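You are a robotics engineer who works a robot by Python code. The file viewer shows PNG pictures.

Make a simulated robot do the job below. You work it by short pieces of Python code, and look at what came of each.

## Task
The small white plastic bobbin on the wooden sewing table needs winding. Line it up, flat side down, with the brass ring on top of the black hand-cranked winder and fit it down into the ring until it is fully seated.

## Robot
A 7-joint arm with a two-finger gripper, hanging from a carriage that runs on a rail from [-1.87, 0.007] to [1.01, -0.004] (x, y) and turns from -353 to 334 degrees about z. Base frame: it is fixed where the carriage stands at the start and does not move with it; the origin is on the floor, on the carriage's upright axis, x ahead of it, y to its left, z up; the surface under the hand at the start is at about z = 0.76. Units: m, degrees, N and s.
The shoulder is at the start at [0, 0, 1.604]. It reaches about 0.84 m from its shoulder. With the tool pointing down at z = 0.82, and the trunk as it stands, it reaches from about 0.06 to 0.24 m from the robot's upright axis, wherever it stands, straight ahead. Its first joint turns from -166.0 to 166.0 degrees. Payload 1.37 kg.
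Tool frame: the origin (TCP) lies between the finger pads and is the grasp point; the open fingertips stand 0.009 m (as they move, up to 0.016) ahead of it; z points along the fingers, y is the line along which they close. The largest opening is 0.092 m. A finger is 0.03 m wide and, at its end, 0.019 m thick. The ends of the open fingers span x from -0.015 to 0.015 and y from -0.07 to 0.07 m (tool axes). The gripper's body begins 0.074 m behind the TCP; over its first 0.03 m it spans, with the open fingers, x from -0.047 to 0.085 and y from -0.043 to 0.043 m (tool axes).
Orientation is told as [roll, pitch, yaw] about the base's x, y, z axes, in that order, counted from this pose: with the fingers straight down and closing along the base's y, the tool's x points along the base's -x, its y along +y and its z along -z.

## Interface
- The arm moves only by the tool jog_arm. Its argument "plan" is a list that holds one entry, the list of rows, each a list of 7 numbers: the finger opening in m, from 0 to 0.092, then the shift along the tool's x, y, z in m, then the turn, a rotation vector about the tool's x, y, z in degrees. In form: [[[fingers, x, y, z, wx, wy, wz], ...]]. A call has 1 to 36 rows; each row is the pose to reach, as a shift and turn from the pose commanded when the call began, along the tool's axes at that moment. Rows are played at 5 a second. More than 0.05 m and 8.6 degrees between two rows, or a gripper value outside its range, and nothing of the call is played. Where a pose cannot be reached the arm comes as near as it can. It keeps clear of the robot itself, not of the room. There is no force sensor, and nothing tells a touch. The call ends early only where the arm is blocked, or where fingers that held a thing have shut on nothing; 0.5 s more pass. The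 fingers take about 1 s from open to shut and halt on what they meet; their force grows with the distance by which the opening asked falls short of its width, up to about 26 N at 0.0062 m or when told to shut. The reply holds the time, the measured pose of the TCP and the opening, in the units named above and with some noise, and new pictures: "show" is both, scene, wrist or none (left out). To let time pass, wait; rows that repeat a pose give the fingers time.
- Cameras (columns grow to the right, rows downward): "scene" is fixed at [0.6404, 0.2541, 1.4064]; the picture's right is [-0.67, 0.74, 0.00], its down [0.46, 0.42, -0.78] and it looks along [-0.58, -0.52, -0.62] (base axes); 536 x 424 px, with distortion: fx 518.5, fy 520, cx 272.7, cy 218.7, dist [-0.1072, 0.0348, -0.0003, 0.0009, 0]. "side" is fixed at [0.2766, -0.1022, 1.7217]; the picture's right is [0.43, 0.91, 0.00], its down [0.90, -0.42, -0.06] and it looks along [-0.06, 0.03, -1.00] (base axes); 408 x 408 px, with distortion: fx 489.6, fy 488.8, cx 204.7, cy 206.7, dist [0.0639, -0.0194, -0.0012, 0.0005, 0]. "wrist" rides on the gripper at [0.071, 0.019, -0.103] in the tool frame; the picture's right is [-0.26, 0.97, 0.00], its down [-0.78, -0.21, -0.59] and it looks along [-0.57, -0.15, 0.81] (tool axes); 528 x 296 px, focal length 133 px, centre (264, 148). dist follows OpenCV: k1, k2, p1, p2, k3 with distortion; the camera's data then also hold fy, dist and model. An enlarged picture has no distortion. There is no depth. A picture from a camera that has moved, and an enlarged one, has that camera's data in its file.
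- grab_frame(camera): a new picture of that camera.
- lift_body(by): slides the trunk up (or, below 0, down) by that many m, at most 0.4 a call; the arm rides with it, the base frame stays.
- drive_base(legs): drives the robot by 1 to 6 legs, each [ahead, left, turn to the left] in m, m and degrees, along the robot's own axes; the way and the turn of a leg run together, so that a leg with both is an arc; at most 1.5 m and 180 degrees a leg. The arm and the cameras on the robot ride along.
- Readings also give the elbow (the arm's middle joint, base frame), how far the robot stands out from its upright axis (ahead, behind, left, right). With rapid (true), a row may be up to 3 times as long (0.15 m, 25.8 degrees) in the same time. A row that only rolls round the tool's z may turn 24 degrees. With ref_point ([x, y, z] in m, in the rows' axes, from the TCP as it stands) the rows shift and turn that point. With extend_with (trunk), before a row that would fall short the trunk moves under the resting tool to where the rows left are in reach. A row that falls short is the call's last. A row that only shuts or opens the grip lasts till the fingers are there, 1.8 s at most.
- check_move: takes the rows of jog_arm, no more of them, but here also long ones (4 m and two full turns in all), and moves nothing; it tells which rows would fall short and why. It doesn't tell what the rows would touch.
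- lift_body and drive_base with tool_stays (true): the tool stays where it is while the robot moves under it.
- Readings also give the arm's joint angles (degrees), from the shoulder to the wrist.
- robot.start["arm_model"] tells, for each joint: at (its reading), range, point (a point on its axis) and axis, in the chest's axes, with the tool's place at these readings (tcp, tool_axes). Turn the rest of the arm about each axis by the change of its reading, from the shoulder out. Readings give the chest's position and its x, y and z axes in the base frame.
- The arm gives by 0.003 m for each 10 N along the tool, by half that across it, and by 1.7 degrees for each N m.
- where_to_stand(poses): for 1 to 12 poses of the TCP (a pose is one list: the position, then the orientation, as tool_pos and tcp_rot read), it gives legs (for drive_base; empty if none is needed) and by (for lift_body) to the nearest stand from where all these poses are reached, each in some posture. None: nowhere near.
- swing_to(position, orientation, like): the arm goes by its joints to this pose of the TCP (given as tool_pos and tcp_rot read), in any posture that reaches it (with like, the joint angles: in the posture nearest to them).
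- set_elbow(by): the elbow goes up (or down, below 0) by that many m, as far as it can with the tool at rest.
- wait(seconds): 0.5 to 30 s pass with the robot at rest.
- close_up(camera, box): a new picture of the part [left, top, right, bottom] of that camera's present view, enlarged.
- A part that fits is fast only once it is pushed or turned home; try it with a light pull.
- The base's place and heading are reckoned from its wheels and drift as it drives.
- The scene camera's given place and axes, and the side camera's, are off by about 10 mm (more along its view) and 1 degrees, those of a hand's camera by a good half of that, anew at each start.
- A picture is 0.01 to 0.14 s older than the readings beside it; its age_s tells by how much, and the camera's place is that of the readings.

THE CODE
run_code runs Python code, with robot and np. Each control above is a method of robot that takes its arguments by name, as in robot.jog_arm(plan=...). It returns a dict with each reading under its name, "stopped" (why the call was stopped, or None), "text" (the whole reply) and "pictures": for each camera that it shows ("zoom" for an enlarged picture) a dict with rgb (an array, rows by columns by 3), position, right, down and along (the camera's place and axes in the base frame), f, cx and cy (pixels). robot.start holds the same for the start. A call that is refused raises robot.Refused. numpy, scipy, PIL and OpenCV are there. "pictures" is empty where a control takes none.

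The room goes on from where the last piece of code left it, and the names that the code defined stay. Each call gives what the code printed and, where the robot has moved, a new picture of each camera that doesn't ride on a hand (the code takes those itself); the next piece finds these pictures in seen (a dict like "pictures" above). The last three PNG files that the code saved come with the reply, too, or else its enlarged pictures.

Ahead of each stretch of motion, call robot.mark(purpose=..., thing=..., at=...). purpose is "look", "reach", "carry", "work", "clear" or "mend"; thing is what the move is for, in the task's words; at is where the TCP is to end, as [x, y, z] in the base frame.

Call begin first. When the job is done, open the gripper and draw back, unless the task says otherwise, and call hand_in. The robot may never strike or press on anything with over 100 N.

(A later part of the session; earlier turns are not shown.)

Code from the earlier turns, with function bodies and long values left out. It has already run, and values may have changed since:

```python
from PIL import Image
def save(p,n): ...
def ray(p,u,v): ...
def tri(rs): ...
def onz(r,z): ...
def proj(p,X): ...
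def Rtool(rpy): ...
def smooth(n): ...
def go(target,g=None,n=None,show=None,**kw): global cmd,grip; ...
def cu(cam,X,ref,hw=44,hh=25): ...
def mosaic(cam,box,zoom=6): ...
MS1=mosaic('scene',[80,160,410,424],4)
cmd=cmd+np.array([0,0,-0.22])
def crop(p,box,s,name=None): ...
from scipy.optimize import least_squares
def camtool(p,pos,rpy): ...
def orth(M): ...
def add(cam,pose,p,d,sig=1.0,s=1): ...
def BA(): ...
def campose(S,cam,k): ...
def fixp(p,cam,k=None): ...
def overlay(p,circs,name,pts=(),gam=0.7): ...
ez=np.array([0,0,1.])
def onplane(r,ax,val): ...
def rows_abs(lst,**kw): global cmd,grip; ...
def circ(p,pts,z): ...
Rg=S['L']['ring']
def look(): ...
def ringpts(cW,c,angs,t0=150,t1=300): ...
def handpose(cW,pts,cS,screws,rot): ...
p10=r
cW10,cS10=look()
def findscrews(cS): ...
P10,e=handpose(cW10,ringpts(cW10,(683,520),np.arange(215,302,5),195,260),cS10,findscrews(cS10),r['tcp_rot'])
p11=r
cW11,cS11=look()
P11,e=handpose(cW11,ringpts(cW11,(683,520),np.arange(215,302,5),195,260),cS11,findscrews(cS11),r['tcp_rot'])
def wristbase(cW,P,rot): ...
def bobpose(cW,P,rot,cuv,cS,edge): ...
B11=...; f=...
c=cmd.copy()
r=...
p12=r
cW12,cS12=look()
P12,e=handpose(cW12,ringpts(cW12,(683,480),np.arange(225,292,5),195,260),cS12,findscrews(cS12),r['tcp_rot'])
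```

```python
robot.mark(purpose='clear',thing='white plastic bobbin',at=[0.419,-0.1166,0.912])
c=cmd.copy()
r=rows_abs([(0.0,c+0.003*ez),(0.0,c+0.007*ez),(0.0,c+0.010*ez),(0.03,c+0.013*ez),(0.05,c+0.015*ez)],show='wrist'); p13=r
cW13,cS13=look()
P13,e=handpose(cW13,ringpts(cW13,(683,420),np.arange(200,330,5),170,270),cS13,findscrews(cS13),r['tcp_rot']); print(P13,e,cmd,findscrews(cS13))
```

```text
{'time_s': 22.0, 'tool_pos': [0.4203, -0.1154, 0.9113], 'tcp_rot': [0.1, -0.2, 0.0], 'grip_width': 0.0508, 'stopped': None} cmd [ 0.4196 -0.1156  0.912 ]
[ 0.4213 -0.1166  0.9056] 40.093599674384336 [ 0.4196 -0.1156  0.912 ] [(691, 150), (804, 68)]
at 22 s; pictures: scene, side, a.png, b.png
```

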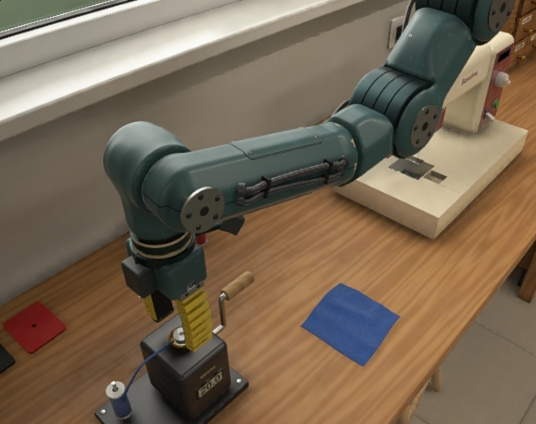

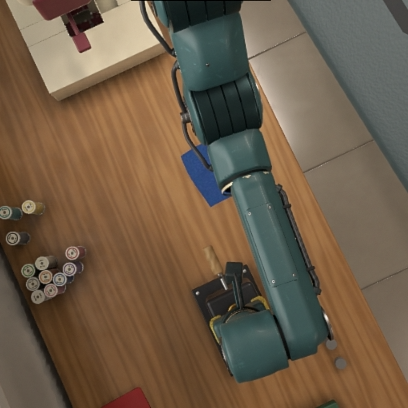

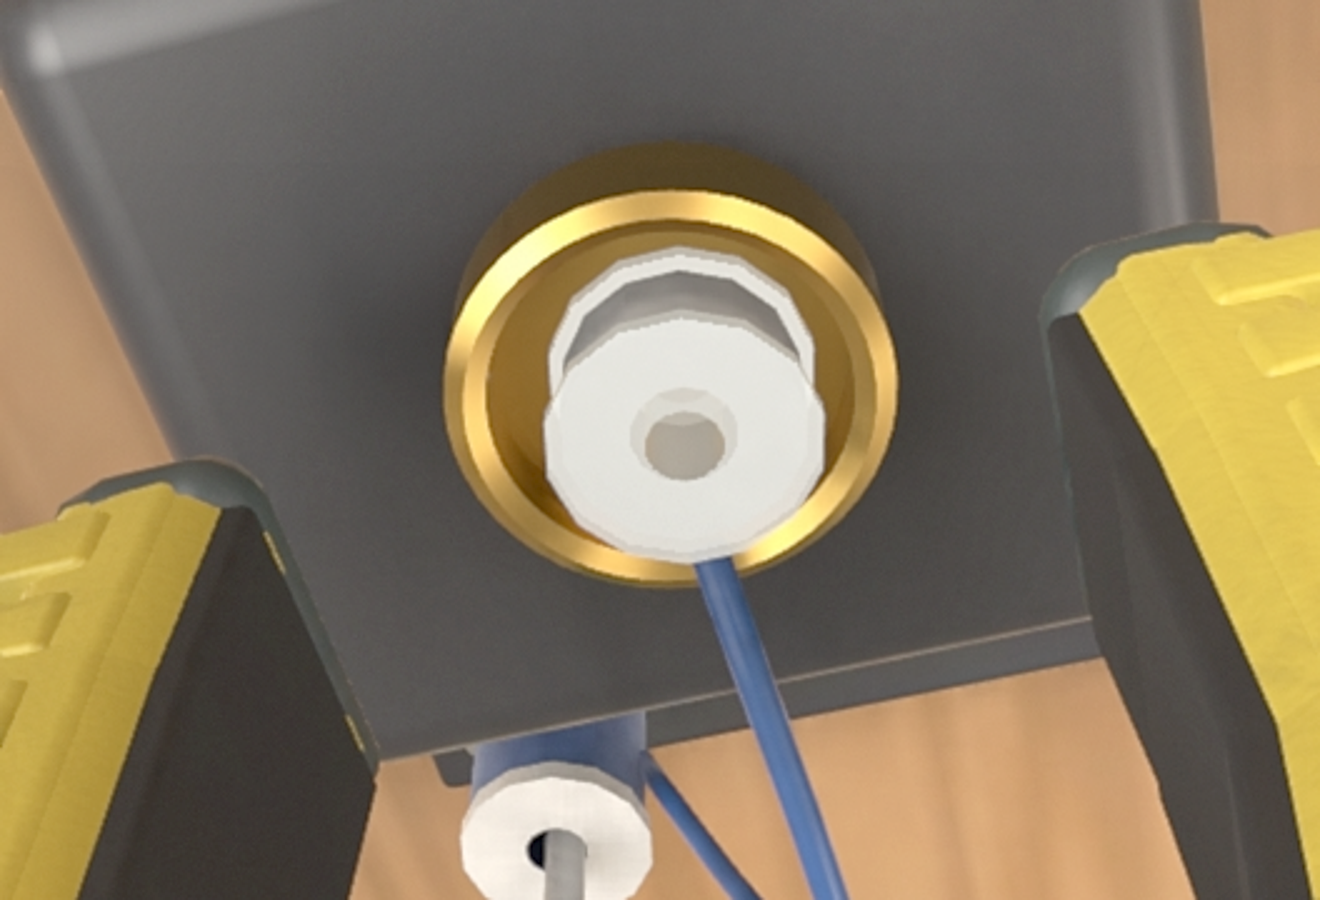

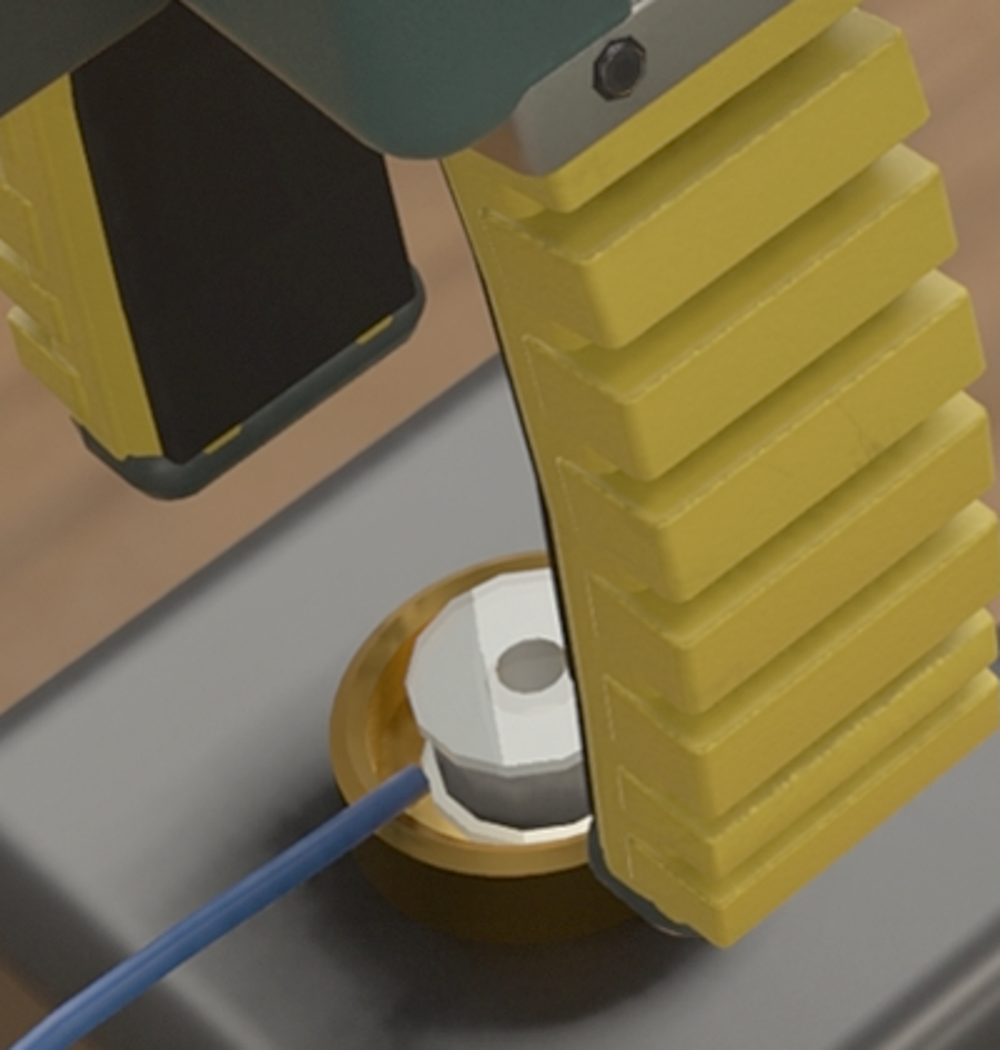

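```python
P13,e=handpose(cW13,ringpts(cW13,(671,390),np.r_[np.arange(120,400,5)],185,245),cS13,[(619,68)],p13['tcp_rot']); print(P13,e)
qw=wristbase(cW13,P13,p13['tcp_rot']); qs=fixp(cS13,'scene')
B13,e=tri([ray(qw,685,446),ray(qs,532,665)]); print(B13,e,'before',B11,'ring',Rg)
overlay(crop(qw,(420,120,920,620),2.2),[(B13,0.01025,'red'),(B13-0.011*ez,0.01025,'blue'),(np.r_[Rg[:2],B13[2]-0.011],0.0139,'lime'),(Rg,0.017,'cyan')],'a.png',gam=1)
overlay(crop(qs,(300,520,780,960),2.2),[(B13,0.01025,'red'),(B13-0.011*ez,0.01025,'blue'),(np.r_[Rg[:2],B13[2]-0.011],0.0139,'lime')],'b.png',gam=.8)
```

```text
[ 0.4186 -0.1162  0.9121] 7.206607080265712
[ 0.4188 -0.1159  0.8893] [np.float64(0.00013446094920361725), np.float64(0.0001344609492037213)] before [ 0.4187 -0.1163  0.889 ] ring [ 0.4187 -0.1167  0.8824]
at 22 s; pictures: a.png, b.png
```

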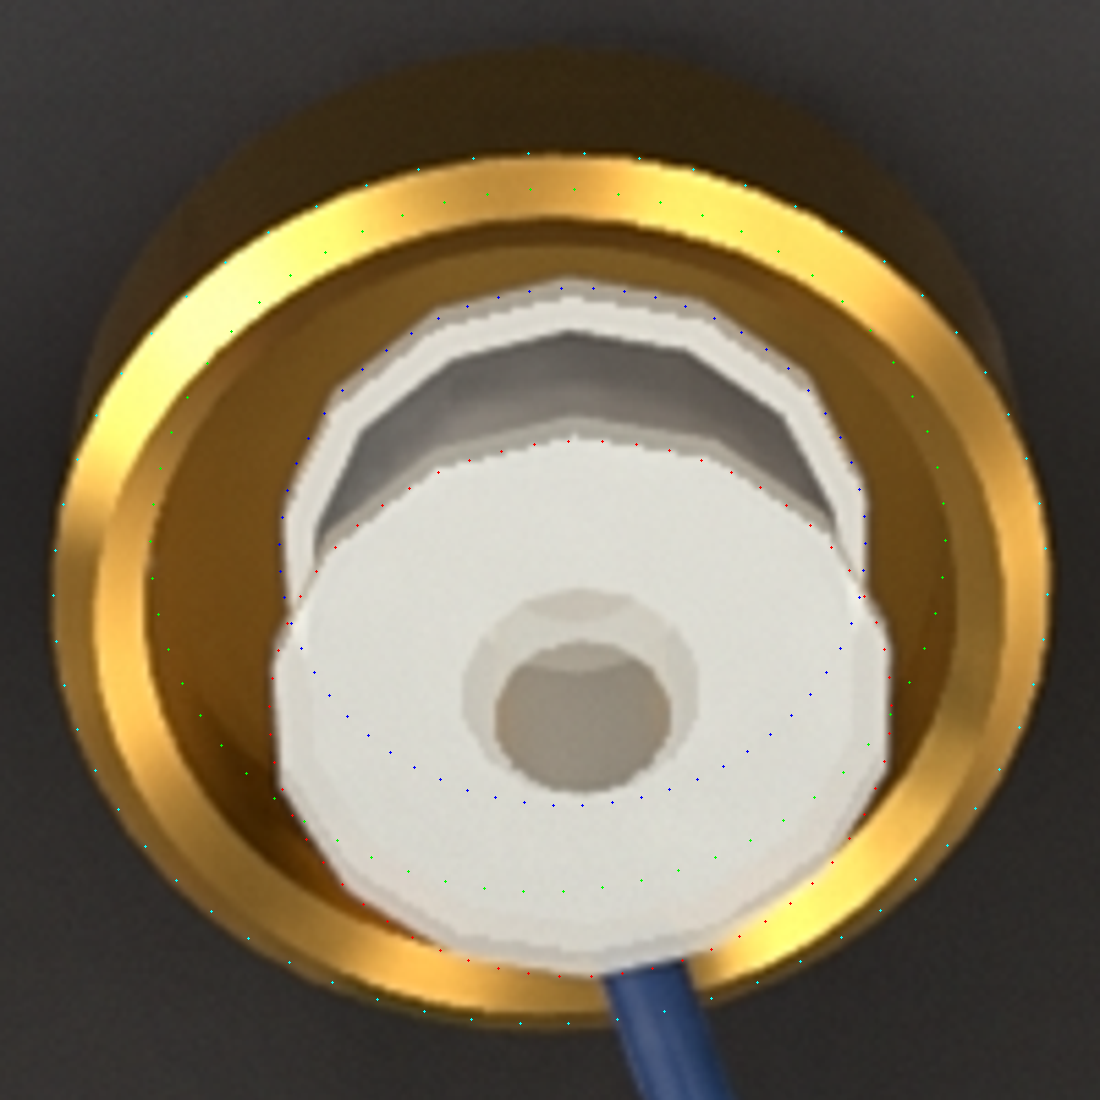

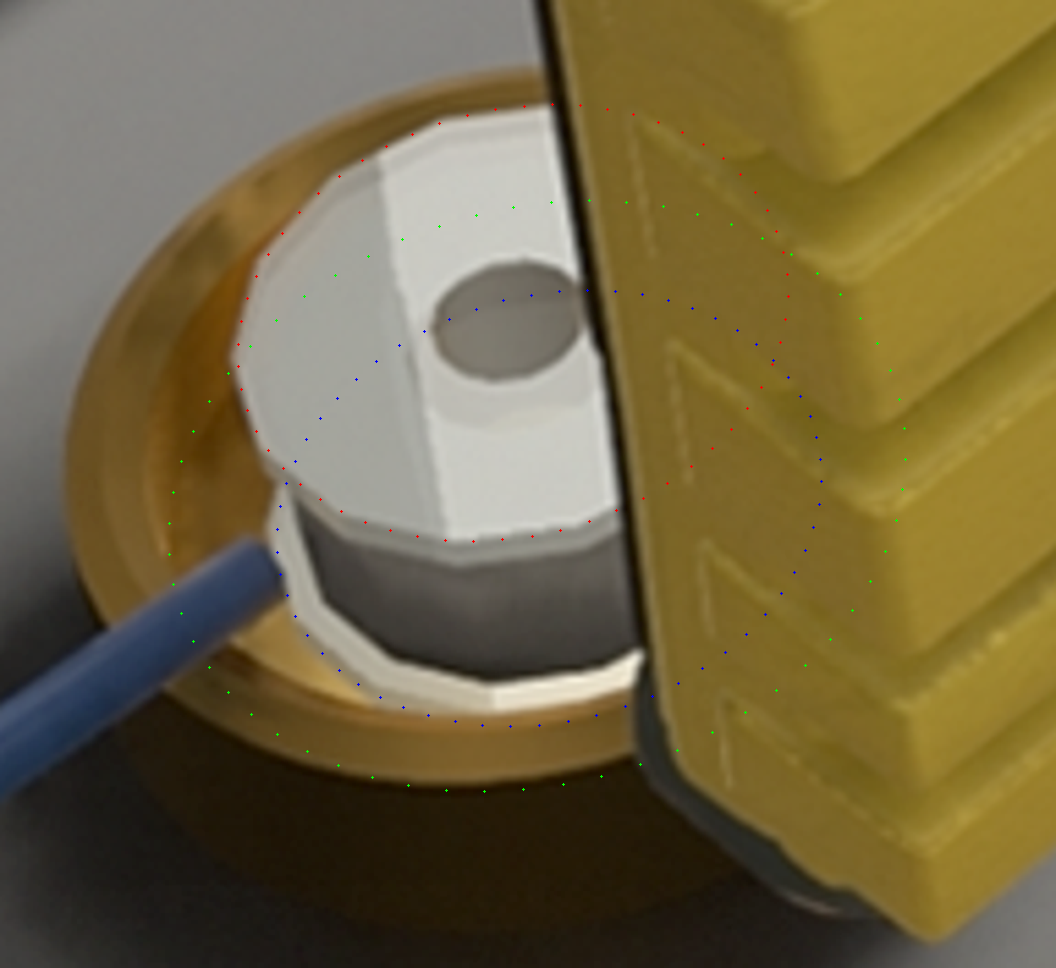

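```python
robot.mark(purpose='clear',thing='white plastic bobbin',at=[0.39,-0.125,1.02])
r=go([0.39,-0.125,1.02],g=0.092,n=6)
MSe=mosaic('scene',[80,160,410,424],4); save(MSe,'a.png')
z=robot.close_up(camera='scene',box=[146,305,216,375])['pictures']['zoom']; crop(z,(100,50,450,350),2.5,'b.png')
print(proj(fixp(z,'scene'),B13))
Image.fromarray(np.clip(3*np.abs(MSe['rgb'].astype(float)-MS1['rgb']),0,255).astype(np.uint8)).resize((660,528)).save('c.png')
```

```text
time_s: 23.7
tool_pos: [0.391, -0.126, 1.0186]
tcp_rot: [-0.1, 0.2, 0.0]
grip_width: 0.0919
joint angles: [9.3, -2.4, 48.0, 70.5, -0.1, -116.3, -9.4]
elbow: [0.1275, -0.0229, 1.1433]
joints allow a turn about the tool's z of: [180.0, -160.0]
trunk travel left (down, up): [-0.423, 0.237]
robot x, y, heading: [0.0007, -0.0027, -0.1]
stands out: [0.444, 0.094, 0.094, 0.197]
chest position: [-0.0002, -0.0002, 1.3845]
chest axes: [[1.0, 0.0, -0.0001], [0.0, 1.0, 0.0001], [0.0001, -0.0001, 1.0]] None
[272.6879 170.9154]
at 24 s; pictures: scene, side, a.png, b.png, c.png
```

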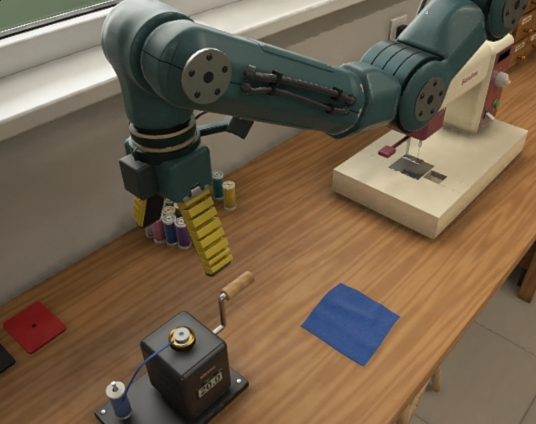

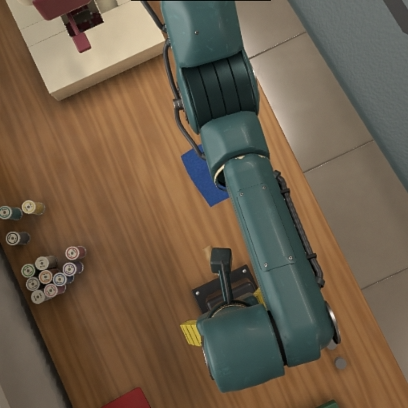

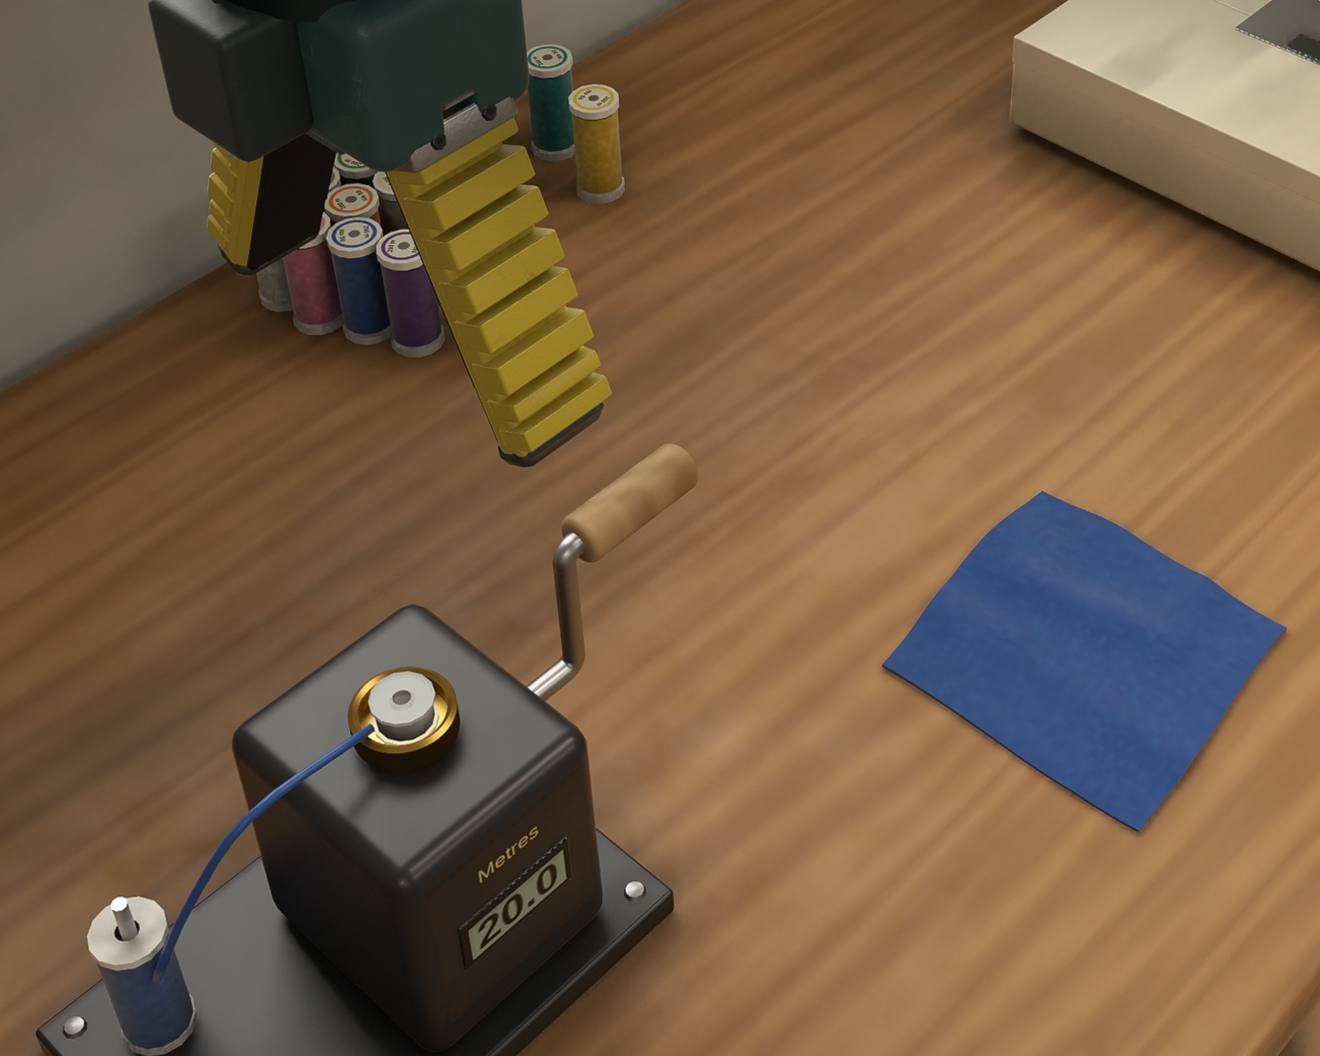

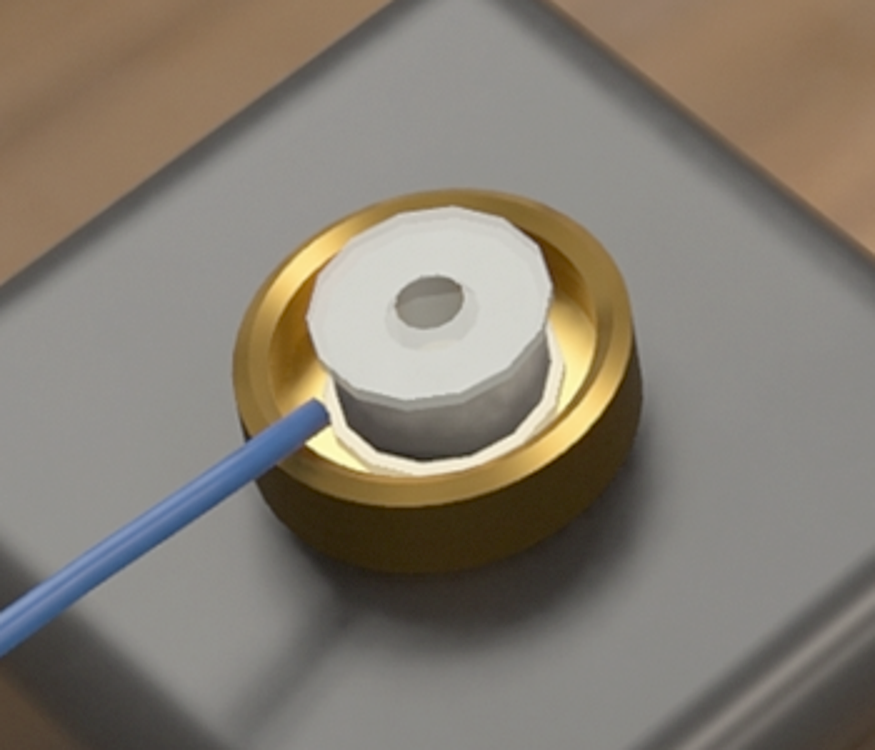

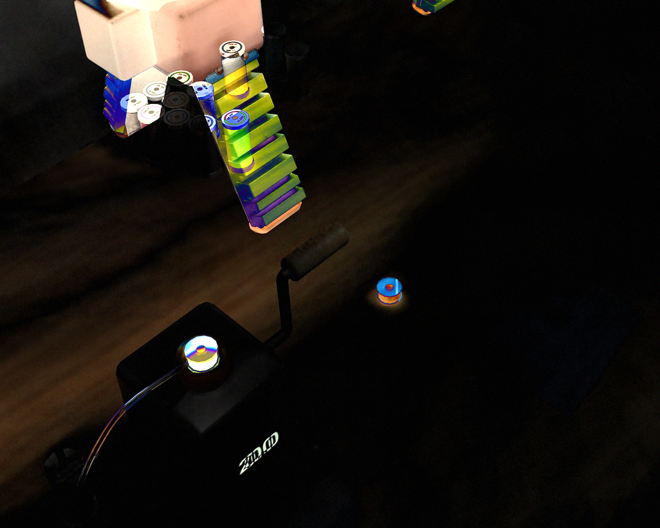

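Request:
hand_in()

```text
Handed in.
```

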